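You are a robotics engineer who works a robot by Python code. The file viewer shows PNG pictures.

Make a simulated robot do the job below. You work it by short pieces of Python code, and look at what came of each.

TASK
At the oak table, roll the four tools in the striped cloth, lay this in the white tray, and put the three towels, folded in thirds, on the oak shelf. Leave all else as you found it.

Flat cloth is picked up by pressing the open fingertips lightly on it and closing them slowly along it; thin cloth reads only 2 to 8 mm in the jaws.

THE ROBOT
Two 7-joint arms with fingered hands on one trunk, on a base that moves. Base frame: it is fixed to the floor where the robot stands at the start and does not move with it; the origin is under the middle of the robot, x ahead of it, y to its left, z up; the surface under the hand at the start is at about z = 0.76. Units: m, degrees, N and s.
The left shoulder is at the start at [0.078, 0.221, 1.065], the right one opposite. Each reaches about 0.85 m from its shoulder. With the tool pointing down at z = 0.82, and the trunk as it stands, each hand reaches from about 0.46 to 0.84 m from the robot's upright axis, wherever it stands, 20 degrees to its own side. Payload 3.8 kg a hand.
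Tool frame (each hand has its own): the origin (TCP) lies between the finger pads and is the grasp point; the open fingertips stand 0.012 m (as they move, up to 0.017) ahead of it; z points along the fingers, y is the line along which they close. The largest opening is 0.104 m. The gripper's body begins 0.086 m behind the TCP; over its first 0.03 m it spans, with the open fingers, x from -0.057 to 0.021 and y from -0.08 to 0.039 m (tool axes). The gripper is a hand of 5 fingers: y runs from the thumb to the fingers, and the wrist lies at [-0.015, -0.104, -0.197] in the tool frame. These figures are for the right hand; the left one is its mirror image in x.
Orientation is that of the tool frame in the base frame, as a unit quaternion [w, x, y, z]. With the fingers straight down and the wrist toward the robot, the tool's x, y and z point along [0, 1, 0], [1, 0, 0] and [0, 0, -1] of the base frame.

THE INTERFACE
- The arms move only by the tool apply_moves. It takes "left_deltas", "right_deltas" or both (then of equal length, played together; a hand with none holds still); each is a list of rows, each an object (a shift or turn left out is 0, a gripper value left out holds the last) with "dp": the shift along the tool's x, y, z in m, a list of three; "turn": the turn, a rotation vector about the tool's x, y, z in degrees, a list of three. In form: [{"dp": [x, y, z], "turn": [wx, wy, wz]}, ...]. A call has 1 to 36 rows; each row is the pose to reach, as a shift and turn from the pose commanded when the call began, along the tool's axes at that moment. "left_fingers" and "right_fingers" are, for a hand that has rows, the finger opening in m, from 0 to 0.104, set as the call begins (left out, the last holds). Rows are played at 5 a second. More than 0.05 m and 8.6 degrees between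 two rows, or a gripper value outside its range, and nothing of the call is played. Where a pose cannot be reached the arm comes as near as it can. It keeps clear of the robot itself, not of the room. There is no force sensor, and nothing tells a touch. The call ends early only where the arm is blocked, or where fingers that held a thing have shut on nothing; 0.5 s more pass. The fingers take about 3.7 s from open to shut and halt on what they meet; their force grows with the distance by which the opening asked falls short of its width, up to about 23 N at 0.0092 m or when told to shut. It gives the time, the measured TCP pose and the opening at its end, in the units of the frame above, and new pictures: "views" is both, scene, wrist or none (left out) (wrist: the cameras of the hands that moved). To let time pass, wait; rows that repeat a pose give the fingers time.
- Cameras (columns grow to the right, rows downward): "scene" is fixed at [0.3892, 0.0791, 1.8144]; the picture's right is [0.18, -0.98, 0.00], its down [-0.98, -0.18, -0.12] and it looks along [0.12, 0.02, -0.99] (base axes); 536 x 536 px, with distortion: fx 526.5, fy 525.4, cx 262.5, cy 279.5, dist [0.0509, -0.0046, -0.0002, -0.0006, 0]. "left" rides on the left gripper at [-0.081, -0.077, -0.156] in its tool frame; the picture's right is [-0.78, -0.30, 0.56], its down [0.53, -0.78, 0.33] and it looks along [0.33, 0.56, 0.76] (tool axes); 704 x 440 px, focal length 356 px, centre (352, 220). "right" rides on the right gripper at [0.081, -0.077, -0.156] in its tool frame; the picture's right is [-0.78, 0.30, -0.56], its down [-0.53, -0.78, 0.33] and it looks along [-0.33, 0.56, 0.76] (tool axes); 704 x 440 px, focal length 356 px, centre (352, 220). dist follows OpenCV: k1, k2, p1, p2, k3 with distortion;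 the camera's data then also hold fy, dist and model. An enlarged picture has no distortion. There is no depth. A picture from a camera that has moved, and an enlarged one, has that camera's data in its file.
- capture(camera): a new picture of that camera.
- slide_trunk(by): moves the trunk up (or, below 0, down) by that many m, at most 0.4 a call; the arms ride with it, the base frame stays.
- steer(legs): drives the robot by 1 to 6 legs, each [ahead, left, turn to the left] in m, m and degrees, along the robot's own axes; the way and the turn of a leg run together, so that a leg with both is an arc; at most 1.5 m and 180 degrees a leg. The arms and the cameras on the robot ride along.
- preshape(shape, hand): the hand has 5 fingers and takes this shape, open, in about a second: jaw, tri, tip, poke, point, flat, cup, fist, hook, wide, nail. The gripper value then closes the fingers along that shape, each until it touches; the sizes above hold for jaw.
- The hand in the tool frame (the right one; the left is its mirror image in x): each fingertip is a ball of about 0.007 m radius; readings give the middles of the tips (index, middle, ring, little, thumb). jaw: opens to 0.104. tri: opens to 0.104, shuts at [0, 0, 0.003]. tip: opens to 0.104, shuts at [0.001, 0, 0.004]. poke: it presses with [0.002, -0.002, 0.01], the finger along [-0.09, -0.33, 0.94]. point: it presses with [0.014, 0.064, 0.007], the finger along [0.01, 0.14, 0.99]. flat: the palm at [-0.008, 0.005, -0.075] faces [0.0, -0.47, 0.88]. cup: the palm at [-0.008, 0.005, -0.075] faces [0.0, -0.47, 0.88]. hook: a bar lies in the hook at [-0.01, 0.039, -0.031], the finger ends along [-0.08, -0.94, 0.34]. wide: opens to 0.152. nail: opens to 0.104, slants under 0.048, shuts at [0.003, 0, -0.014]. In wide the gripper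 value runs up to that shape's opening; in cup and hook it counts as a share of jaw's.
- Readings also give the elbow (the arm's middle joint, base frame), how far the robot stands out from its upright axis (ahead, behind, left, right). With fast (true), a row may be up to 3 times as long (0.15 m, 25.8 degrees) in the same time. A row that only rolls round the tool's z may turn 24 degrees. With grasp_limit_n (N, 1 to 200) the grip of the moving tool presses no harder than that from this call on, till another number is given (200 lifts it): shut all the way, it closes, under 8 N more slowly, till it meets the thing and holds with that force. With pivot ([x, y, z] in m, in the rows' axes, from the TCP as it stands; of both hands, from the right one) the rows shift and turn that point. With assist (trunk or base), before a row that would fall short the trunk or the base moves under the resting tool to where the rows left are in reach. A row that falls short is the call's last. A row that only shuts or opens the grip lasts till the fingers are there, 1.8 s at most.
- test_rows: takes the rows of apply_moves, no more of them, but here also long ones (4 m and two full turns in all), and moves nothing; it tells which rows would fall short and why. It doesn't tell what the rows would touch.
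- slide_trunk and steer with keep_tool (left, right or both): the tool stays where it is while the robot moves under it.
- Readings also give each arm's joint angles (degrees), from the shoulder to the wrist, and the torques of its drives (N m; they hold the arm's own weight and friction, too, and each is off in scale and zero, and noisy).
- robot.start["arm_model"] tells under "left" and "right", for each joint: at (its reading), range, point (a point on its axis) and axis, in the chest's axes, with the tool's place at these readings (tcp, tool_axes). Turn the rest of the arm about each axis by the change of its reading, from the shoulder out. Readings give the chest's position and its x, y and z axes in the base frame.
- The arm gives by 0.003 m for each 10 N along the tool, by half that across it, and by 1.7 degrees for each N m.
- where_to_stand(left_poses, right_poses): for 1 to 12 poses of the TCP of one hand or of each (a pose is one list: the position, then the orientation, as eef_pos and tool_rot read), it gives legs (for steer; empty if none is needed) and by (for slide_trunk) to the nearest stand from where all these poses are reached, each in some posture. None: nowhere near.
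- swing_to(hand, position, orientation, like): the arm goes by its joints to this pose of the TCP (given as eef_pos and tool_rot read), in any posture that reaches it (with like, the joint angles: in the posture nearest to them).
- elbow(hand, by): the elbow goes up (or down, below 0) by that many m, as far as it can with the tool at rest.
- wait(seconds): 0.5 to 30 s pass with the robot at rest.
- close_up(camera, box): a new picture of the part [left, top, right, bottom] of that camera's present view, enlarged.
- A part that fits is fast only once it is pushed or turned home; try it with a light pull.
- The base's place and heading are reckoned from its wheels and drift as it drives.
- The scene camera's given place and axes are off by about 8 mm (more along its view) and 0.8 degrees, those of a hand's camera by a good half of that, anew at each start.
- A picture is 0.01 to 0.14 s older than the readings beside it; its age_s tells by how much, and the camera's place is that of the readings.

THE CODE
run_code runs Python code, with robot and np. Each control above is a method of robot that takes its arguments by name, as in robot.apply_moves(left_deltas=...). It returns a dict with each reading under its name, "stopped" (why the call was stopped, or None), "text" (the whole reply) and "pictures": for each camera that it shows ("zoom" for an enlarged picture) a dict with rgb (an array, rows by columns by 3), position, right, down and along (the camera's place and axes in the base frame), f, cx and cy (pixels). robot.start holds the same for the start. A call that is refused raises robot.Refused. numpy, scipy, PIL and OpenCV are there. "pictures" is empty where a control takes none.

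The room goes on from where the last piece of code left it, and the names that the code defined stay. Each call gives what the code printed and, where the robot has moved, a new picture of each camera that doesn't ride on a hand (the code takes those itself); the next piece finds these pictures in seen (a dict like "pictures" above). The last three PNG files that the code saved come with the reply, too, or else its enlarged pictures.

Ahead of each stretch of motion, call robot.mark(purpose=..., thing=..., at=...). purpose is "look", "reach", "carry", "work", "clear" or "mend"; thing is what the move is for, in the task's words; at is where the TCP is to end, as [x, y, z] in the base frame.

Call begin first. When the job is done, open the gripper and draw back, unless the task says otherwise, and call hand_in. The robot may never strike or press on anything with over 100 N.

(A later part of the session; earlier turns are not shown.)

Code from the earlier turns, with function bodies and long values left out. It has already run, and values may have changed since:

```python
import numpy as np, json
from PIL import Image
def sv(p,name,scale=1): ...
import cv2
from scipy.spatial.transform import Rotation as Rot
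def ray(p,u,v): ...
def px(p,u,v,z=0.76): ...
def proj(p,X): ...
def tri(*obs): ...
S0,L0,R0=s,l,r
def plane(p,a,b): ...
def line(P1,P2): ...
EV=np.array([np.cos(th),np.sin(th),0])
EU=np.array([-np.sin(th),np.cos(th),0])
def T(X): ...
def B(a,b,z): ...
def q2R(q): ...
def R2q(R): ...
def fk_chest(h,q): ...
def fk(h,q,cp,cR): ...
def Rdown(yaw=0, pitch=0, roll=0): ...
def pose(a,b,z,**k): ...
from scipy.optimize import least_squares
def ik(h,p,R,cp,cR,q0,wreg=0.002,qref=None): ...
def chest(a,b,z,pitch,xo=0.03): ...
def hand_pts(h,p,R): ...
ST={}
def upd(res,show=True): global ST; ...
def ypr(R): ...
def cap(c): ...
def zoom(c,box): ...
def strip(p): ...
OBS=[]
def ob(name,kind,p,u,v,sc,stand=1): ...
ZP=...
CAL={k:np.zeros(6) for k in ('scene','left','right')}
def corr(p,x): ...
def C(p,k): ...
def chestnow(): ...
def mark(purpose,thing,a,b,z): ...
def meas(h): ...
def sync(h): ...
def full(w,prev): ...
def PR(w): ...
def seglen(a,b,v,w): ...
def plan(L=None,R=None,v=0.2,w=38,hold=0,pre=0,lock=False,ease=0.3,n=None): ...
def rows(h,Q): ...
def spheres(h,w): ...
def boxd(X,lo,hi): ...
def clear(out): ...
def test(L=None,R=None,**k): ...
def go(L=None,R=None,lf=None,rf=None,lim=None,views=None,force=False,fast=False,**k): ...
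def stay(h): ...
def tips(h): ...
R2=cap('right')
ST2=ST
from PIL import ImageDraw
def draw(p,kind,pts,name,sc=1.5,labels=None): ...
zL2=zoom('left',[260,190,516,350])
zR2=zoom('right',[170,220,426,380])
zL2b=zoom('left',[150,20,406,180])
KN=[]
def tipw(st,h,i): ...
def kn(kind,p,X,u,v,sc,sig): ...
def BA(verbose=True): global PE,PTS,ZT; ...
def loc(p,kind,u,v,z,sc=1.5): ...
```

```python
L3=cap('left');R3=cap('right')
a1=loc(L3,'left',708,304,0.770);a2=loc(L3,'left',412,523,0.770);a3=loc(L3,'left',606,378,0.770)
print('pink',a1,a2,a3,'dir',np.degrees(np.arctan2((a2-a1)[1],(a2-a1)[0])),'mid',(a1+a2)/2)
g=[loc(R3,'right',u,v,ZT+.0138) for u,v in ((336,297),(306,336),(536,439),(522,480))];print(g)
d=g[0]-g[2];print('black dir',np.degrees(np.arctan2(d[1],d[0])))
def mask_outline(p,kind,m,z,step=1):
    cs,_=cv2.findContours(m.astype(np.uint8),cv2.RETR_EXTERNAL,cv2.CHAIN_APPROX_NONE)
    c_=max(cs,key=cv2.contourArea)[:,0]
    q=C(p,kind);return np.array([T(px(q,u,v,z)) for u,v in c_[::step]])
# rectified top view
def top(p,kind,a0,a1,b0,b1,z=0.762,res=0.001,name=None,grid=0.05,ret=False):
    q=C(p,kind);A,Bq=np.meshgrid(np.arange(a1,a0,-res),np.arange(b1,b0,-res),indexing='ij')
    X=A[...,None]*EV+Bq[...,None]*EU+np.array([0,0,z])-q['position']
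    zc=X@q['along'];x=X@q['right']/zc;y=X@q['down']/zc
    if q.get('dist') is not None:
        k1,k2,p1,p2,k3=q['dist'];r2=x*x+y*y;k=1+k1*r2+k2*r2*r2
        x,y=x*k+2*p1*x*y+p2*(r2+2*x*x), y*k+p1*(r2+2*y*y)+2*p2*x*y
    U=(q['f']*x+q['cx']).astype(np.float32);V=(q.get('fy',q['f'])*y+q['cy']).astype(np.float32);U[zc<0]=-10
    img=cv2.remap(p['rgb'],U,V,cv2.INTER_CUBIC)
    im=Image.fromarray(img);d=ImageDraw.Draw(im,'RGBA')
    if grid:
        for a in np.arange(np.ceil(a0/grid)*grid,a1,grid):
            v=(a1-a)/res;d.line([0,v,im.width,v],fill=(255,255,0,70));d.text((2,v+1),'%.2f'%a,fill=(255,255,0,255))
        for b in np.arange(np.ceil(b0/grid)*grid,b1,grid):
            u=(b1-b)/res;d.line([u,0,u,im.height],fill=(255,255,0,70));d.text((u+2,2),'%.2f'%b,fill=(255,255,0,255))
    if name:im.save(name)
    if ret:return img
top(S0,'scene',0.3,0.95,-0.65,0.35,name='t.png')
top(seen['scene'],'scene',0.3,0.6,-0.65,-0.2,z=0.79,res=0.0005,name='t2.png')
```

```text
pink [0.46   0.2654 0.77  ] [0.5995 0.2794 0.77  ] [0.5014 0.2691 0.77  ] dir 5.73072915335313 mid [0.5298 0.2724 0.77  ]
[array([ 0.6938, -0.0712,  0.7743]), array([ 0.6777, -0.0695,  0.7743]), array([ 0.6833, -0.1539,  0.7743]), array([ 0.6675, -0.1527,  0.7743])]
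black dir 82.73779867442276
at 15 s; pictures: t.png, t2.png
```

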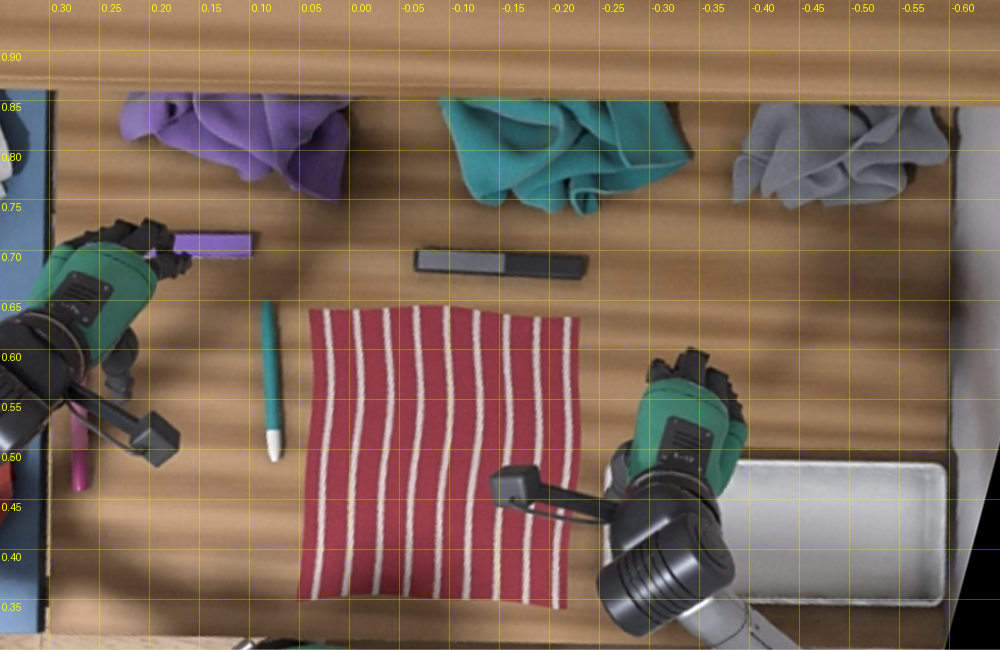

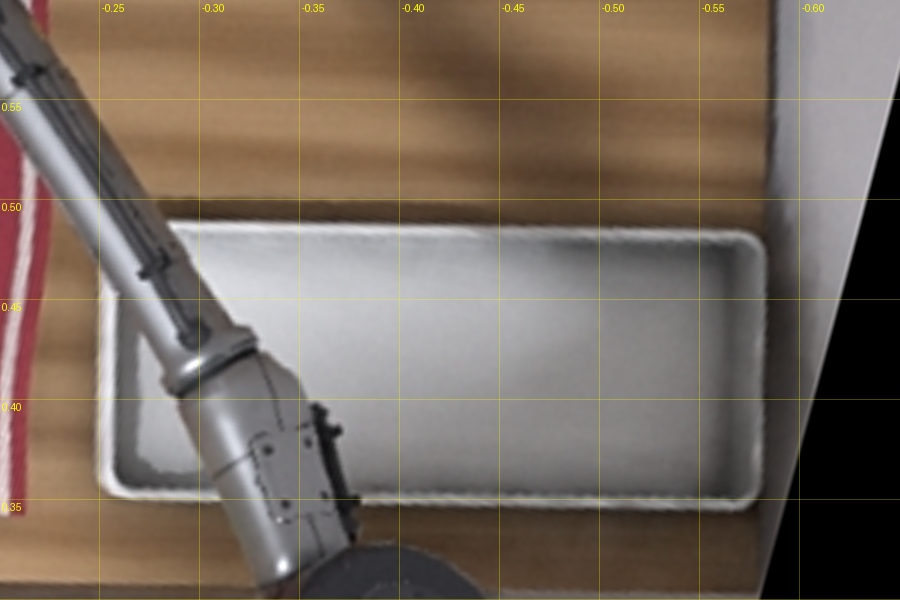

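```python
mark('carry','black tool',0.542,-0.094,0.7755)
res=go(R=[(0.678,-0.15,0.80,-3,0,0),(0.61,-0.12,0.825,0,0,0),(0.545,-0.095,0.80,2.5,0,0),(0.542,-0.094,0.7755,2.5,0,0)],
       L=[(0.528,0.268,0.80,-88.5,0,0),(0.525,0.24,0.84,-60,3,0),(0.52,0.17,0.85,-15,15,0)],v=0.12)
print(ST['left_fingertips'],ST['right_fingertips'])
R4=cap('right');L4=cap('left');sv(L4,'l.png',1.5);sv(R4,'r.png',1.5)
```

```text
l t=18.5 rows 15 [0.5198 0.1697 0.8511] [-15.   15.3  -0. ] err [-0.2 -0.3  1.1] gap 0.0068 elb [0.09 0.37 0.93]
  r t=18.5 rows 15 [ 0.5423 -0.0942  0.7766] [2.4 0.2 0.1] err [ 0.3 -0.2  1.1] gap 0.0152 elb [ 0.24 -0.37  1.03]
[[-0.0072, 0.0092, 0.0054], [0.0109, 0.0088, 0.0038], [0.0275, 0.0081, 0.0006], [0.0429, 0.0052, -0.0116], [-0.0003, -0.0167, 0.0033]] [[0.0062, 0.012, 0.0037], [-0.0115, 0.0114, 0.0035], [-0.0268, 0.0091, -0.0007], [-0.0431, 0.0093, -0.0123], [0.0002, -0.0189, 0.0027]]
at 18 s; pictures: scene, l.png, r.png
```

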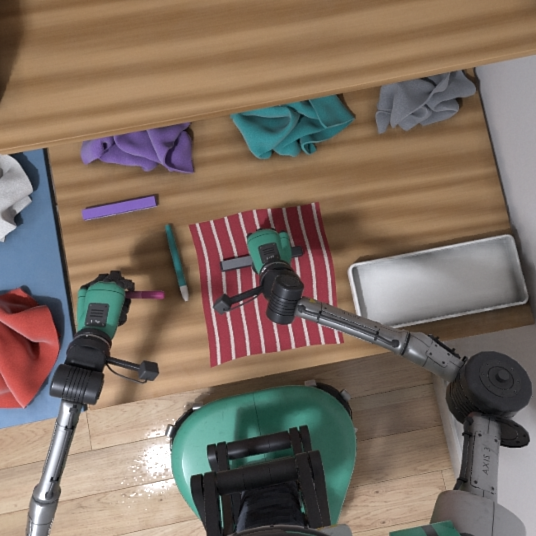

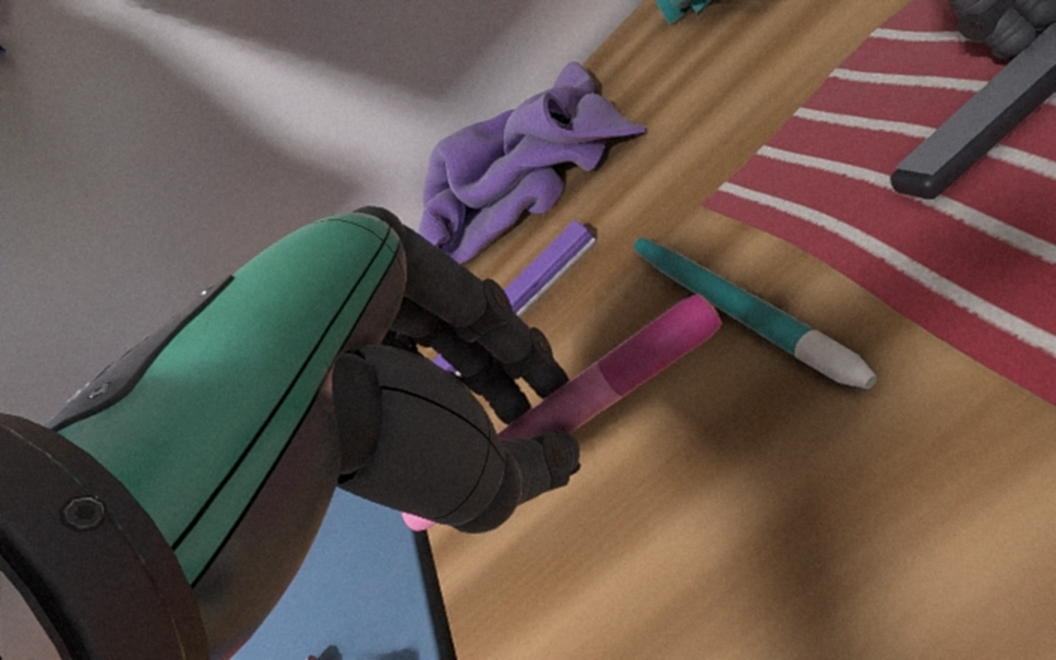

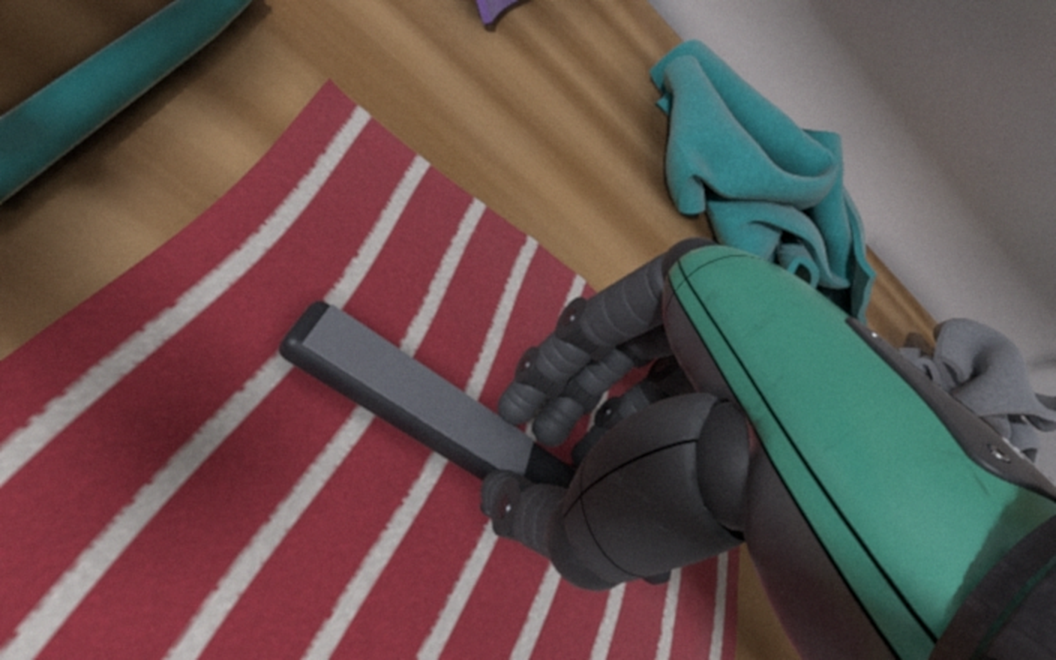

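```python
mark('clear','black tool',0.60,-0.34,0.86)
res=go(R=stay('right'),rf=0.036,n=1)
res=go(R=[(0.542,-0.098,0.81,2.5,0,0),(0.56,-0.2,0.855,0,0,0),(0.59,-0.34,0.86,0,0,0)],v=0.2)
L5=cap('left');S5=cap('scene')
top(S5,'scene',0.3,0.75,-0.3,0.2,z=0.775,res=0.0005,name='t.png')
top(L5,'left',0.3,0.75,-0.3,0.2,z=0.775,res=0.0005,name='t2.png')
```

```text
r t=19.8 rows 1 [ 0.5424 -0.094   0.7754] [2.4 0.1 0.1] err [ 0.4 -0.  -0.1] gap 0.0352 elb [ 0.24 -0.37  1.03]
  r t=22.0 rows 9 [ 0.5901 -0.3402  0.8597] [ 0.2 -0.2  0.3] err [ 0.1 -0.2 -0.3] gap 0.0352 elb [ 0.18 -0.47  1.1 ]
at 22 s; pictures: scene, t.png, t2.png
```

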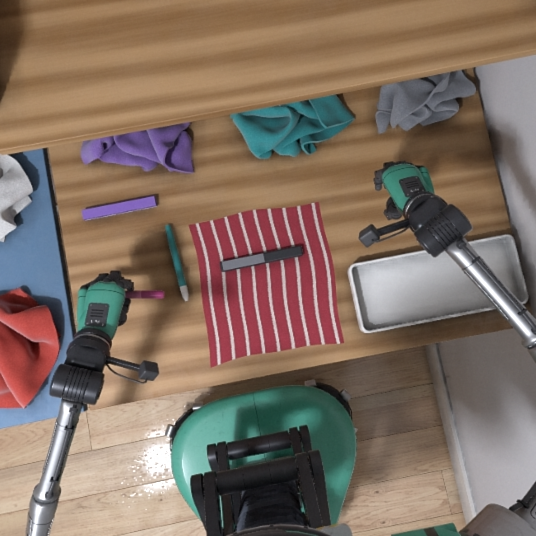

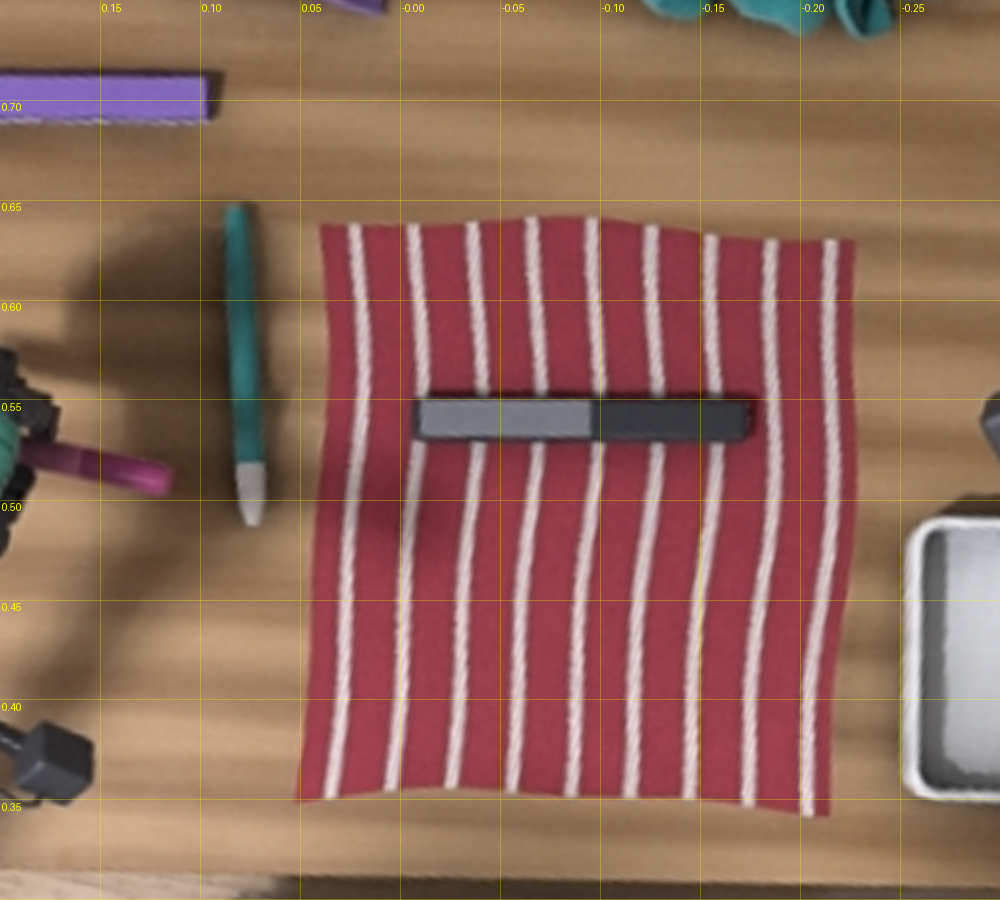

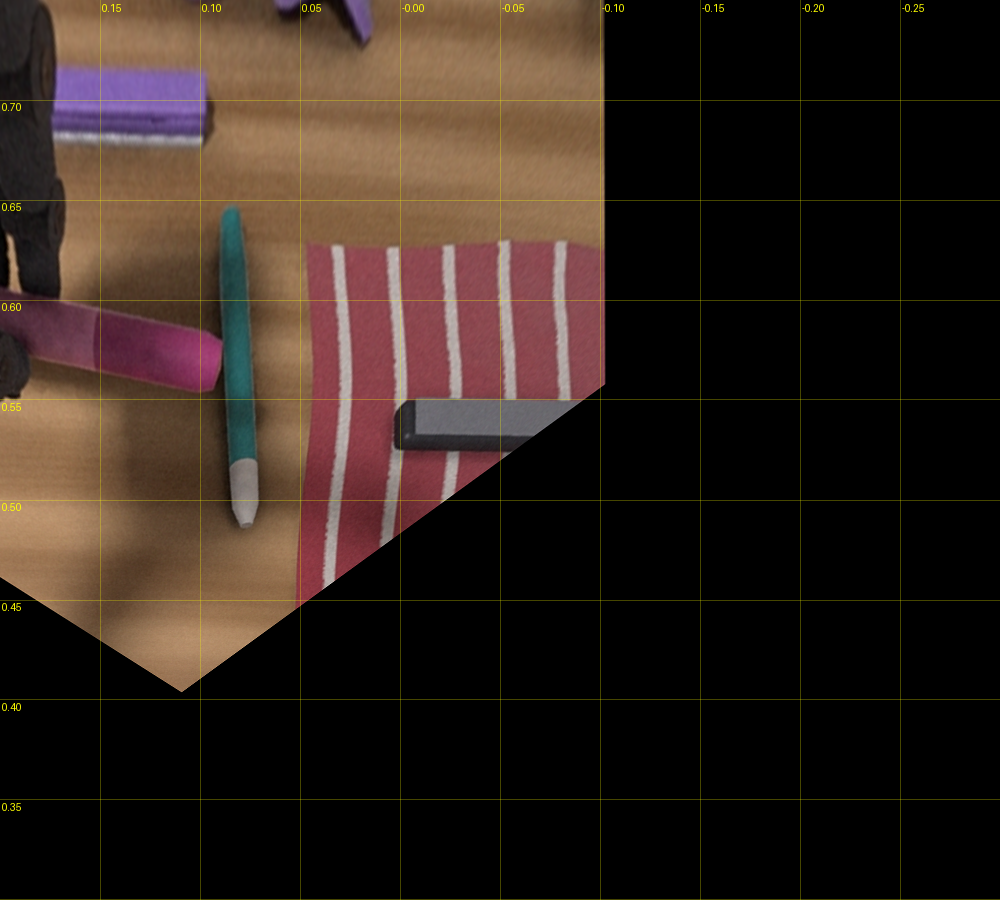

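```python
W=[(0.515,0.02,0.84,-8,25,0),(0.520,-0.085,0.815,-5.2,30,0),(0.5215,-0.092,0.7858,-5.2,30,0)]
t=test(L=W,v=0.15)
if 'every row' in t['text']:
    mark('carry','pink pen',*W[-1][:3])
    go(L=W,v=0.15)
    sv(cap('left'),'l.png',1.5)
    print(tips('left'))
```

```text
12 rows {'shelf': 0.175, 'wall': 0.331, 'hands': 0.152}
every row is in reach
left fingertips at the last pose, as now bent (base frame): [[0.531, 0.1, 0.786], [0.526, 0.116, 0.787], [0.519, 0.131, 0.79], [0.506, 0.144, 0.799], [0.508, 0.1, 0.776]]
  l t=24.9 rows 12 [ 0.5209 -0.0924  0.7855] [-5.2 30.1  0.2] err [-0.6 -0.4 -0.3] gap 0.0064 elb [0.15 0.21 0.9 ]
[[ 0.5312 -0.0991  0.7859]
 [ 0.5314 -0.0824  0.7867]
 [ 0.5301 -0.0657  0.7889]
 [ 0.5235 -0.0496  0.7983]
 [ 0.5082 -0.0916  0.7743]]
at 25 s; pictures: scene, l.png
```

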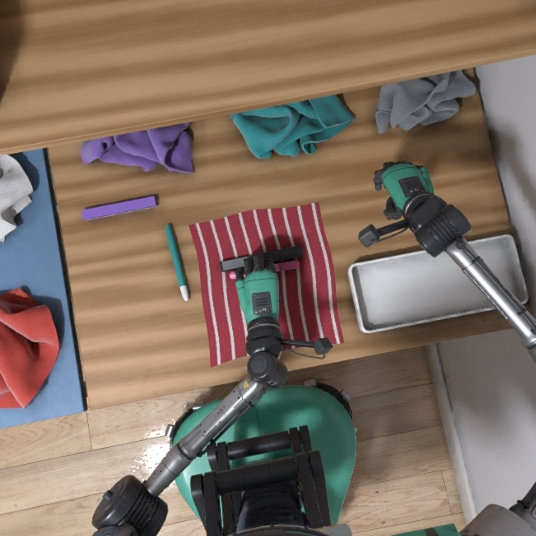

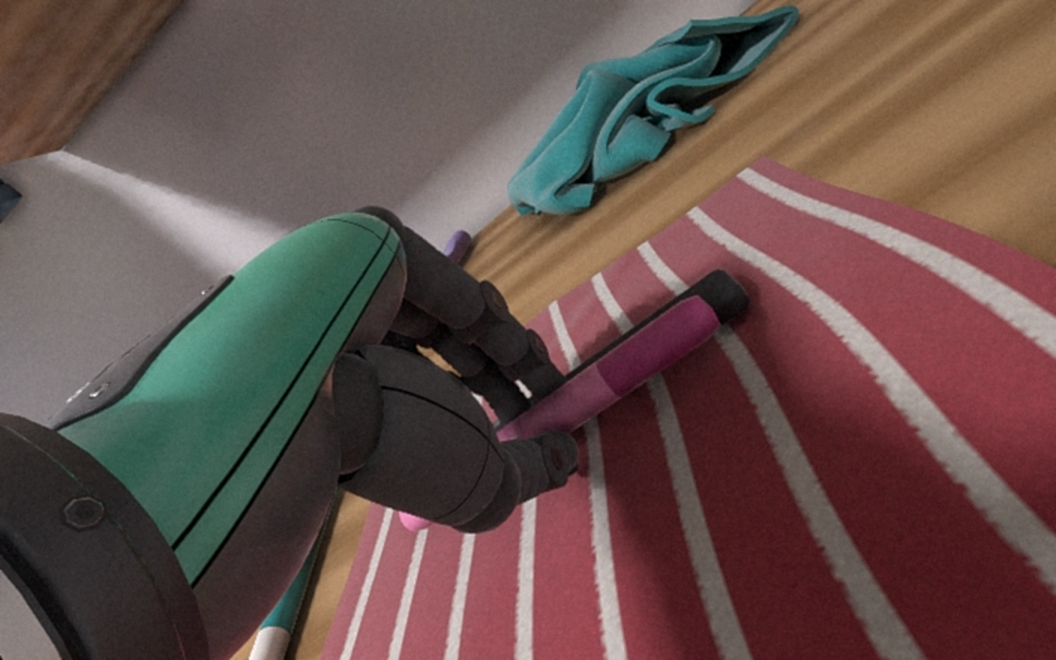

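```python
mark('clear','pink pen',0.517,-0.088,0.82)
go(L=stay('left'),lf=0.026,n=1)
mark('reach','teal pen',0.5675,0.075,0.7742)
go(L=[(0.516,-0.088,0.82,-8,28,0),(0.54,0.0,0.845,-50,12,0),(0.5675,0.075,0.805,-90.7,0,0)],lf=0.032,v=0.18)
L6=cap('left');sv(L6,'l.png',1.5)
top(L6,'left',0.4,0.7,-0.22,0.18,z=0.770,res=0.0004,name='t2.png')
```

```text
l t=26.3 rows 1 [ 0.5209 -0.0922  0.7858] [-5.2 30.1  0.2] err [-0.6 -0.2  0. ] gap 0.0248 elb [0.15 0.21 0.9 ]
  l t=29.9 rows 15 [0.5675 0.0749 0.8052] [-90.7   0.4   0.1] err [-0.  -0.1  0.2] gap 0.03 elb [0.28 0.31 1.03]
at 30 s; pictures: scene, l.png, t2.png
```

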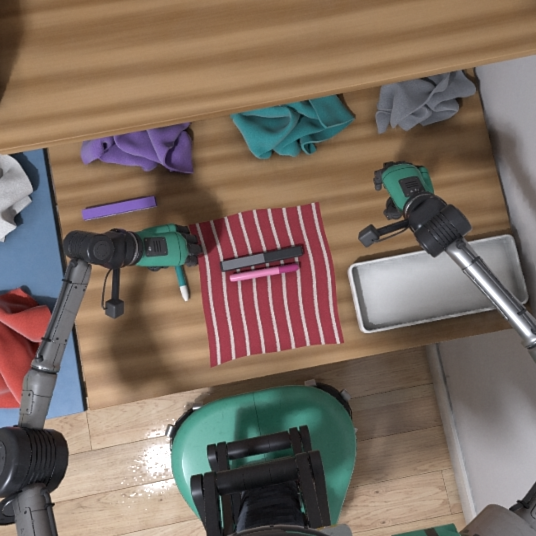

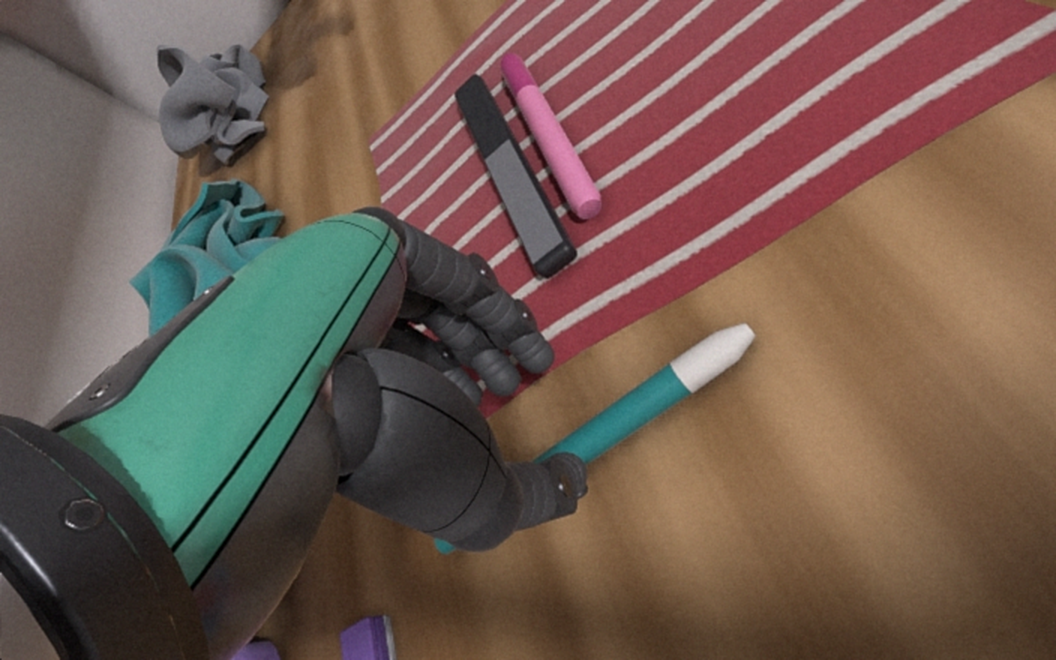

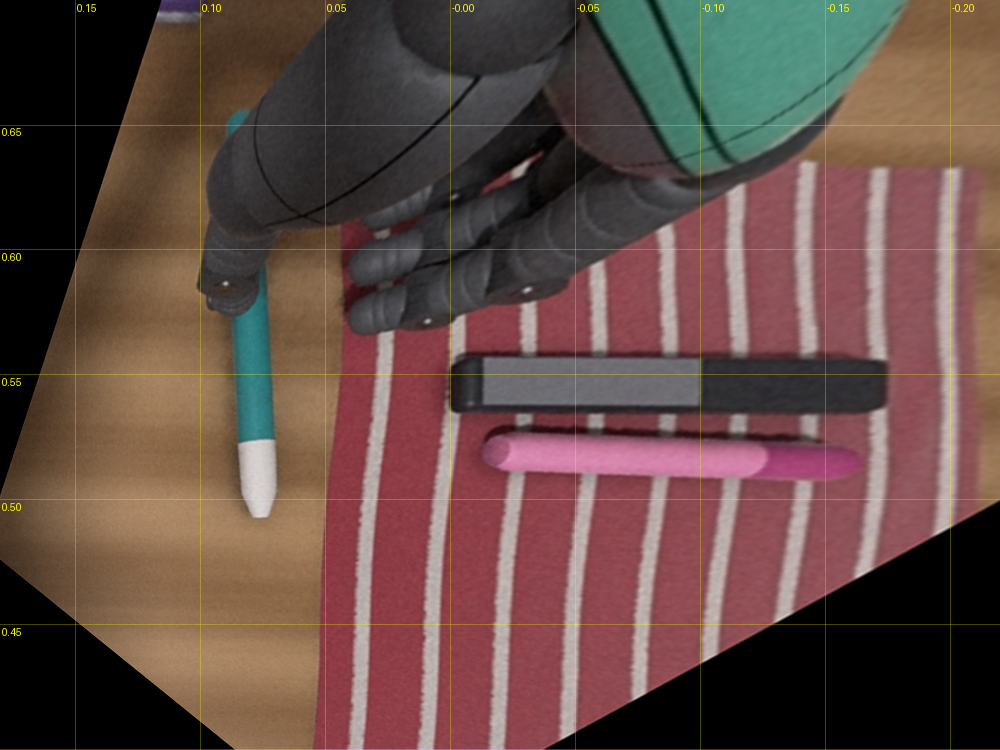

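```python
go(L=[(0.5715,0.0768,0.7738,-91,0,0)],v=0.08)
go(L=stay('left'),lf=0.0,lim=10,n=1)
print(ST['left_fingertips'])
L7=cap('left');sv(L7,'l.png',1.5)
```

```text
l t=31.1 rows 4 [0.5717 0.0764 0.7744] [-91.2  -0.2   0. ] err [ 0.2 -0.4  0.6] gap 0.03 elb [0.28 0.29 1.03]
  l t=32.7 rows 1 [0.572  0.0769 0.775 ] [-91.2  -0.3   0.2] err [0.5 0.1 1.2] gap 0.0044 elb [0.28 0.29 1.03]
[[-0.006, 0.0107, 0.0043], [0.0111, 0.01, 0.0037], [0.0279, 0.0067, 0.0011], [0.0434, 0.0064, -0.0122], [0.0, -0.0141, 0.0039]]
at 33 s; pictures: scene, l.png
```

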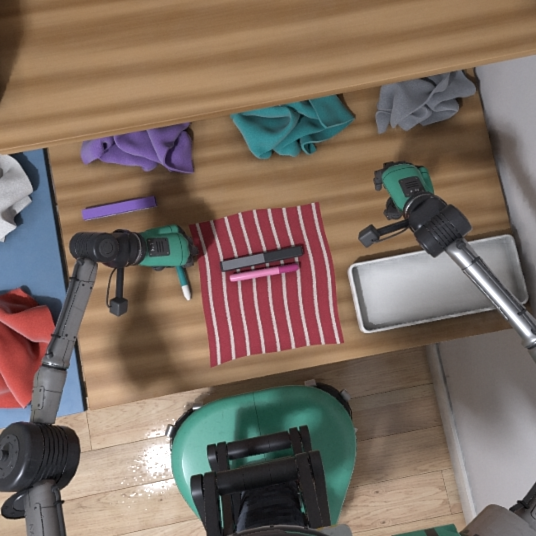

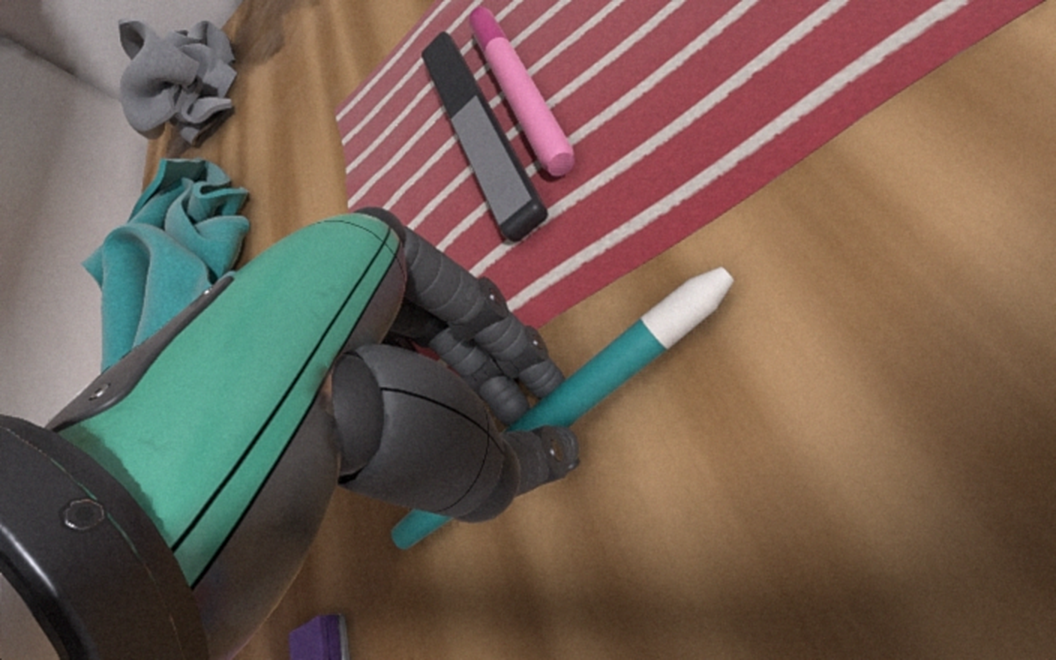

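```python
a1=loc(L7,'left',727,274,0.7695);a2=loc(L7,'left',399,540,0.7695)
dirp=np.degrees(np.arctan2((a2-a1)[1],(a2-a1)[0]));print(a1,a2,dirp,(a1+a2)/2)
yw=89.6-(dirp+91.2);print(yw)
W=[(0.572,0.075,0.80,-90,0,0),(0.57,0.0,0.83,-45,-10,0),(0.566,-0.085,0.81,yw,-24,0),(0.5645,-0.093,0.7835,yw,-25,0)]
t=test(L=W,v=0.15)
if 'every row' in t['text']:
    mark('carry','teal pen',*W[-1][:3])
    go(L=W,v=0.15)
    L8=cap('left');sv(L8,'l.png',1.5)
    print(tips('left'))
    top(L8,'left',0.4,0.7,-0.22,0.18,z=0.777,res=0.0004,name='t2.png')
```

```text
[0.4934 0.0714 0.7695] [0.653  0.0865 0.7695] 5.4182907621086995 [0.5732 0.079  0.7695]
-7.018290762108705
17 rows {'shelf': 0.09, 'wall': 0.266, 'hands': 0.051}
every row is in reach
left fingertips at the last pose, as now bent (base frame): [[0.569, 0.114, 0.775], [0.565, 0.13, 0.776], [0.558, 0.146, 0.781], [0.56, 0.162, 0.792], [0.546, 0.114, 0.786]]
  l t=36.6 rows 17 [ 0.5649 -0.0929  0.7844] [ -7.  -24.8   0.1] err [0.4 0.1 0.9] gap 0.0044 elb [0.3  0.12 1.08]
[[ 0.5723 -0.1002  0.7761]
 [ 0.5748 -0.0816  0.7768]
 [ 0.5735 -0.0657  0.7819]
 [ 0.5811 -0.0512  0.7929]
 [ 0.5506 -0.0911  0.7868]]
at 37 s; pictures: scene, l.png, t2.png
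```

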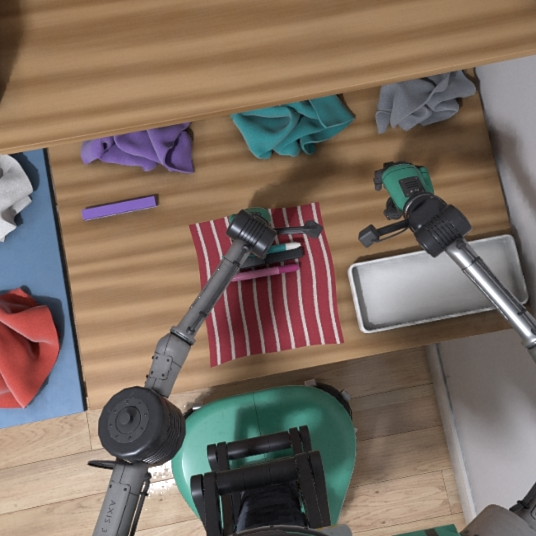

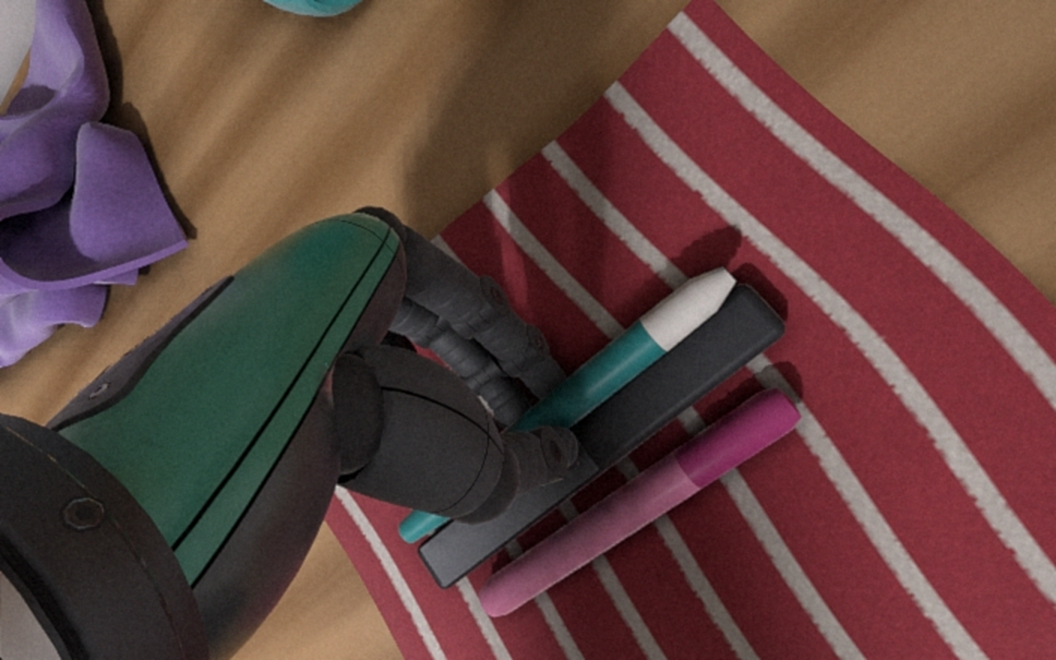

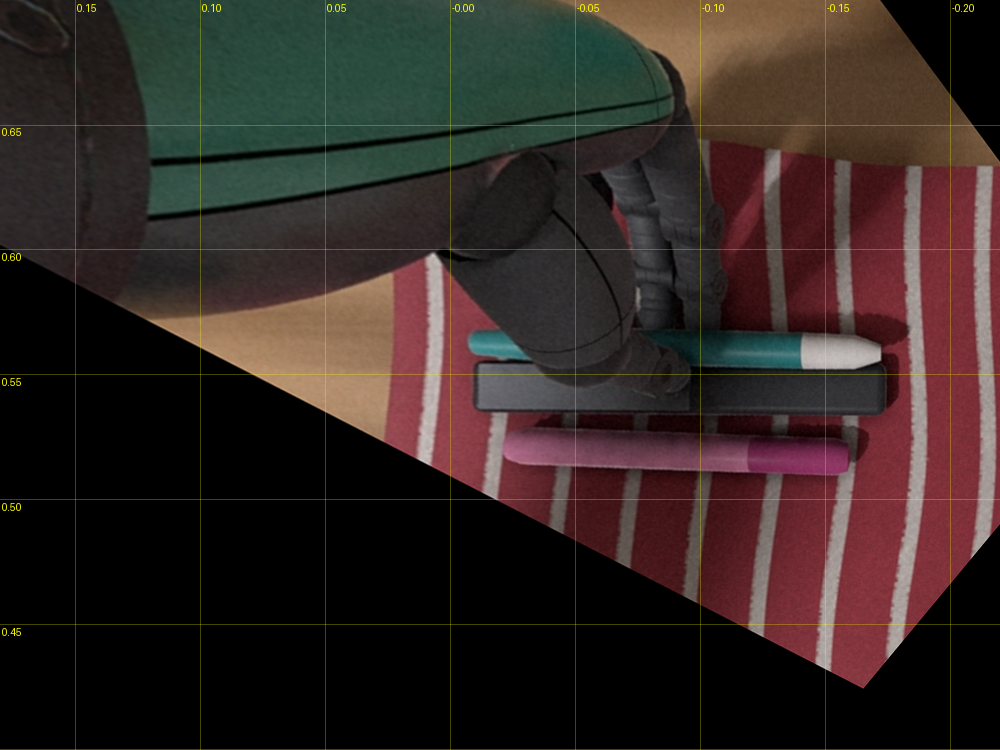

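```python
mark('clear','teal pen',0.568,-0.09,0.82)
go(L=[(0.567,-0.093,0.7838)],lf=0.023,n=4,ease=0)
mark('reach','purple tool',0.7055,0.171,0.774)
go(L=[(0.570,-0.088,0.82,yw,-23,0),(0.64,0.05,0.85,-5,-10,0),(0.7055,0.171,0.81,-4.7,0,0)],lf=0.042,v=0.2)
L9=cap('left');sv(L9,'l.png',1.5)
top(L9,'left',0.55,0.85,-0.1,0.3,z=0.775,res=0.0004,name='t2.png')
top(cap('scene'),'scene',0.3,0.75,-0.3,0.2,z=0.775,res=0.0005,name='t.png')
```

```text
l t=38.8 rows 4 [ 0.5679 -0.0927  0.7841] [ -7.  -24.8   0.1] err [0.9 0.3 0.3] gap 0.022 elb [0.3  0.11 1.08]
  l t=41.4 rows 10 [0.7054 0.171  0.8103] [-4.7 -0.2 -0.1] err [-0.1 -0.   0.3] gap 0.0412 elb [0.3  0.31 1.08]
at 41 s; pictures: scene, l.png, t2.png, t.png
```

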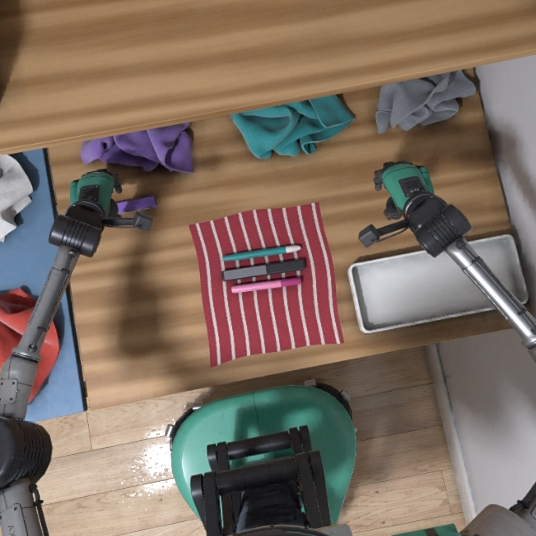

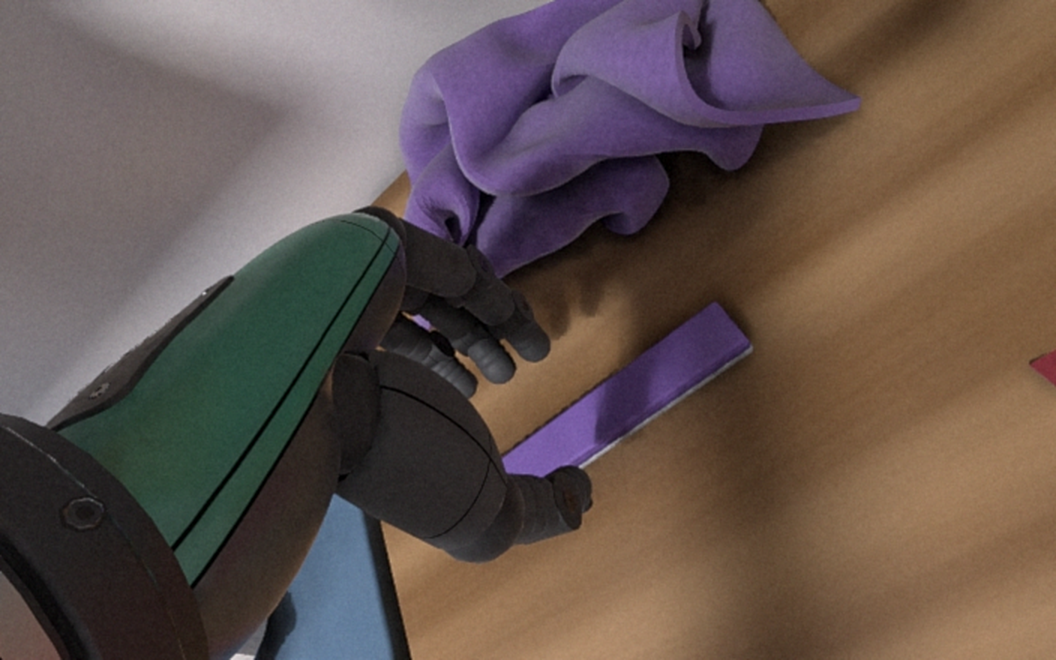

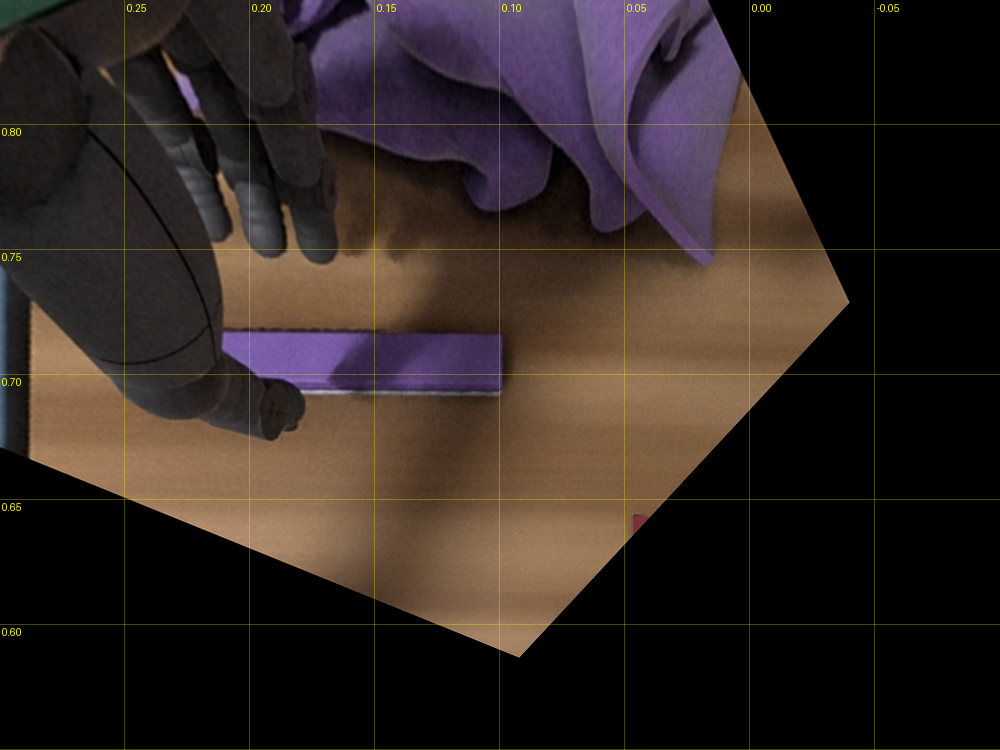

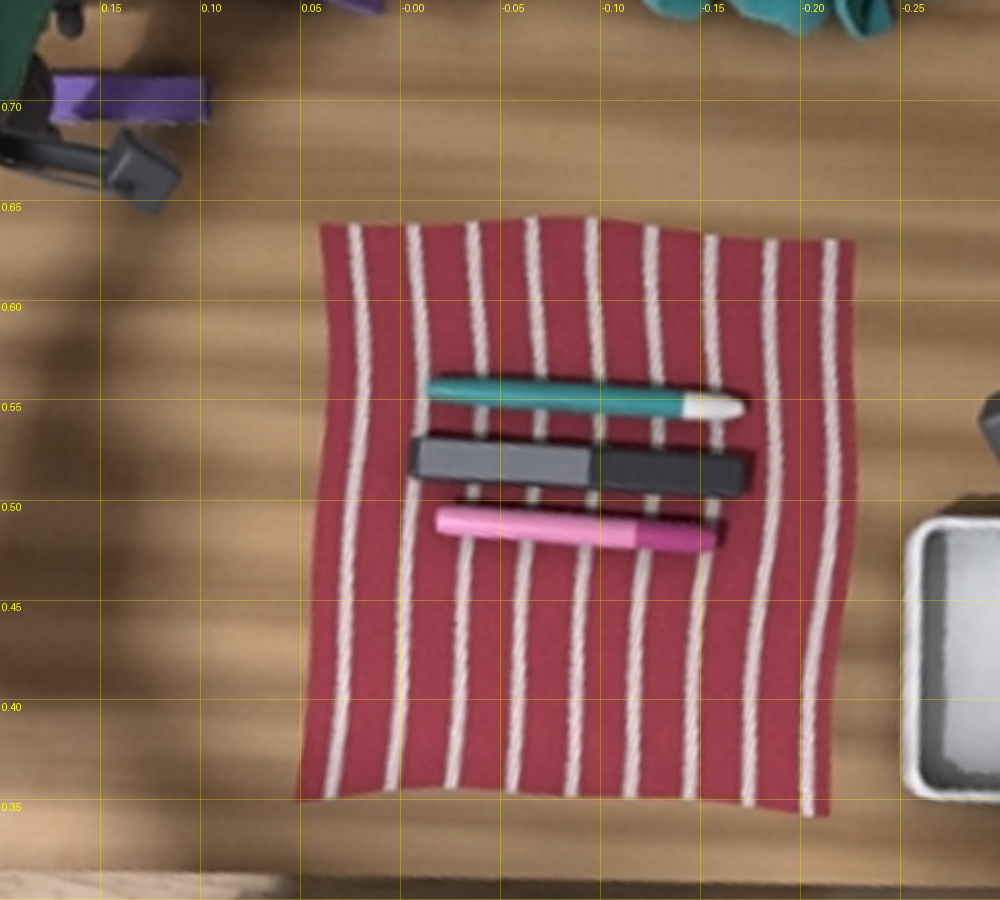

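```python
go(L=[(0.708,0.173,0.774,-5.3,0,0)],v=0.08)
go(L=stay('left'),lf=0.0,lim=8,n=1)
print(ST['left_fingertips'])
L10=cap('left');sv(L10,'l.png',1.5)
top(L10,'left',0.55,0.85,-0.1,0.3,z=0.774,res=0.0004,name='t2.png')
top(zoom('scene',[170,190,370,390]),'scene',0.3,0.75,-0.3,0.2,z=0.775,res=0.0005,name='t.png')
```

```text
l t=42.8 rows 4 [0.7088 0.1727 0.7763] [-5.2  0.5 -0.2] err [ 0.8 -0.3  2.3] gap 0.0416 elb [0.3  0.29 1.06]
  l t=44.9 rows 1 [0.7086 0.1726 0.7766] [-5.2  0.2 -0.1] err [ 0.6 -0.4  2.6] gap 0.012 elb [0.3  0.29 1.06]
[[-0.0056, 0.0127, 0.004], [0.0103, 0.0113, 0.0046], [0.0285, 0.0082, 0.001], [0.0423, 0.0091, -0.0118], [0.0006, -0.0168, 0.0028]]
at 45 s; pictures: scene, l.png, t2.png, t.png
```

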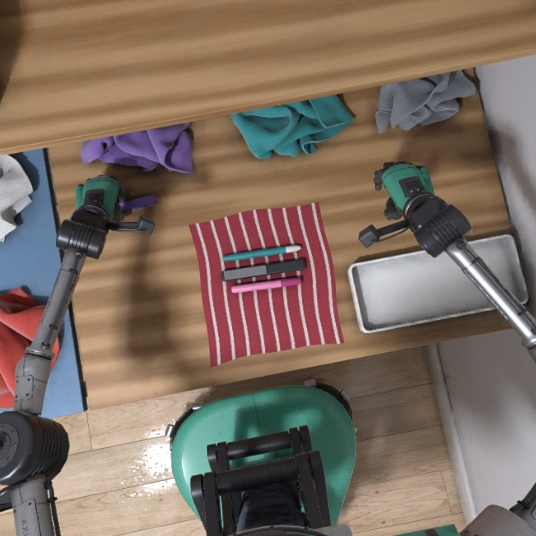

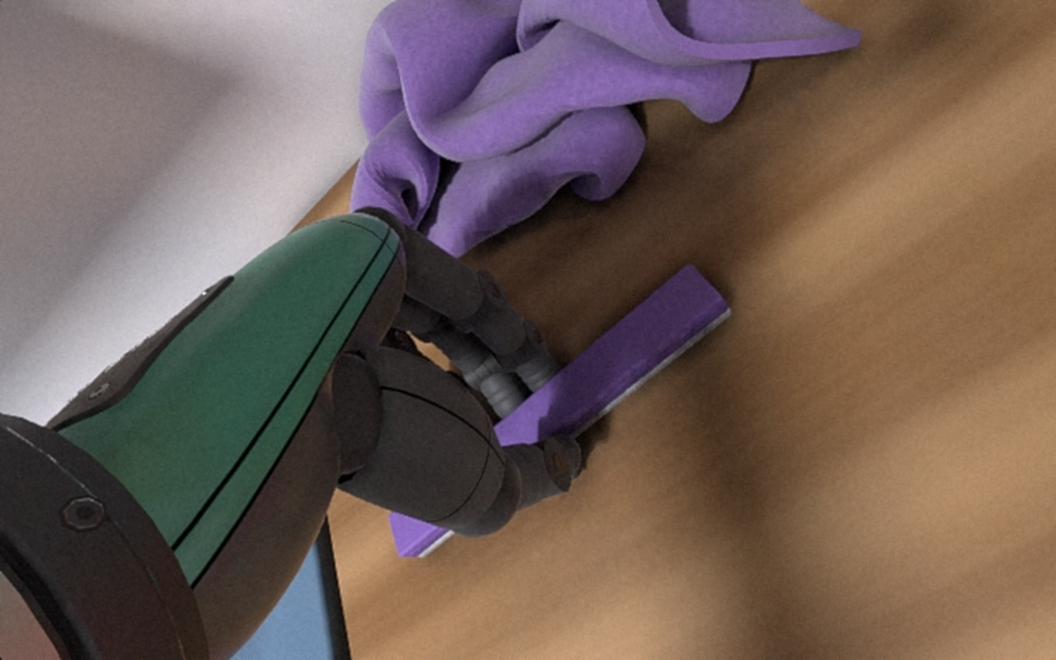

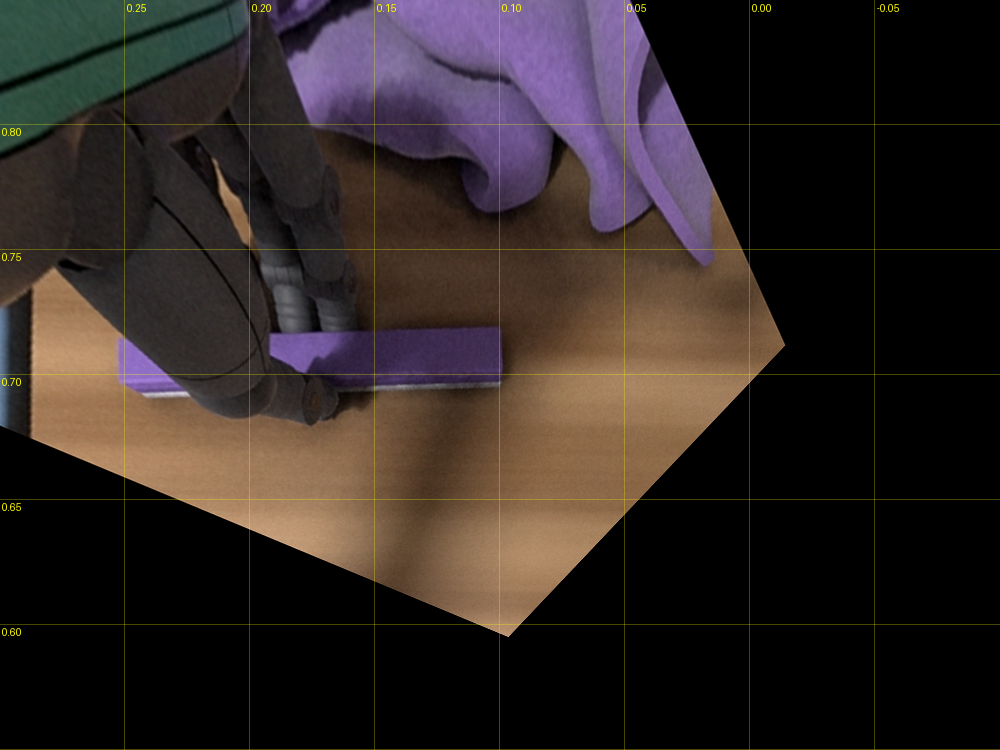

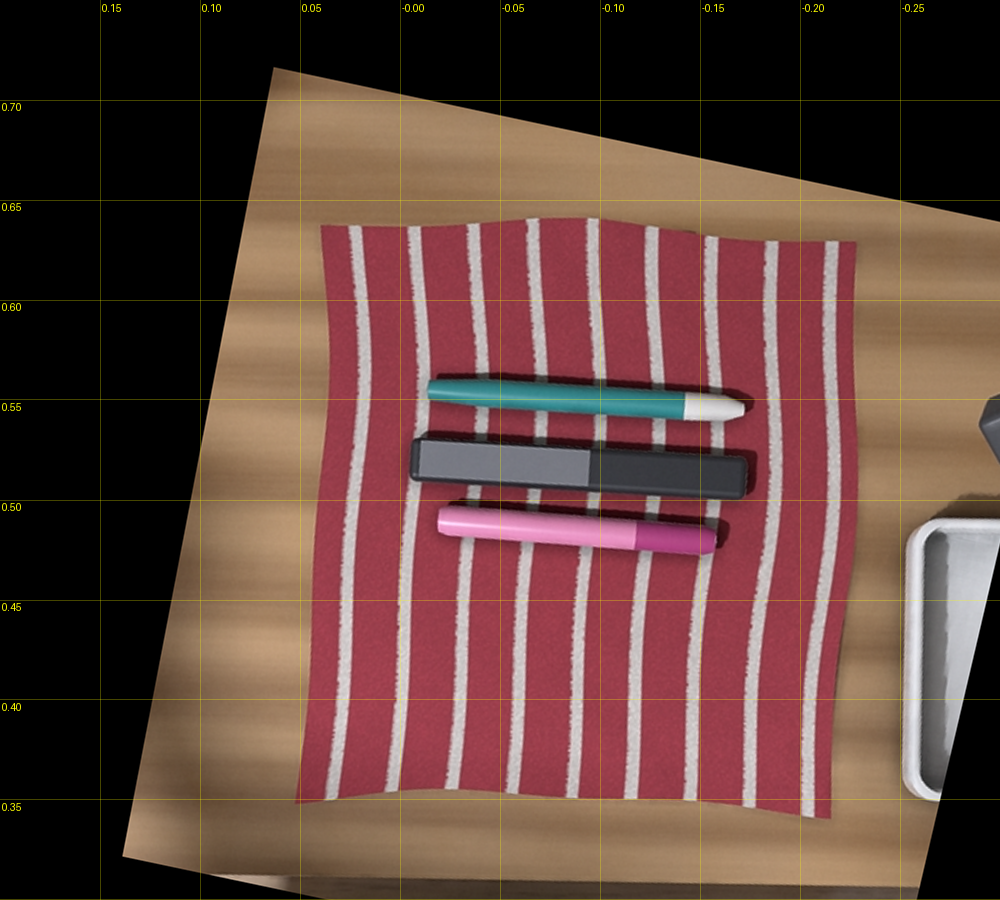

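```python
W=[(0.706,0.171,0.805,-5.3,0,0),(0.62,0.05,0.84,-8,0,0),(0.527,-0.083,0.822,-10.4,0,0),(0.521,-0.092,0.798,-10.4,0,0)]
mark('carry','purple tool',0.521,-0.092,0.790)
go(L=W,v=0.16)
L11=cap('left');sv(L11,'l.png',1.5)
top(L11,'left',0.42,0.62,-0.22,0.05,z=0.7785,res=0.00025,name='t2.png',grid=0.01)
```

```text
l t=48.1 rows 14 [ 0.5215 -0.0918  0.7979] [-10.6   0.1   0.1] err [ 0.5  0.2 -0.1] gap 0.0112 elb [0.3  0.25 1.04]
at 48 s; pictures: scene, l.png, t2.png
```

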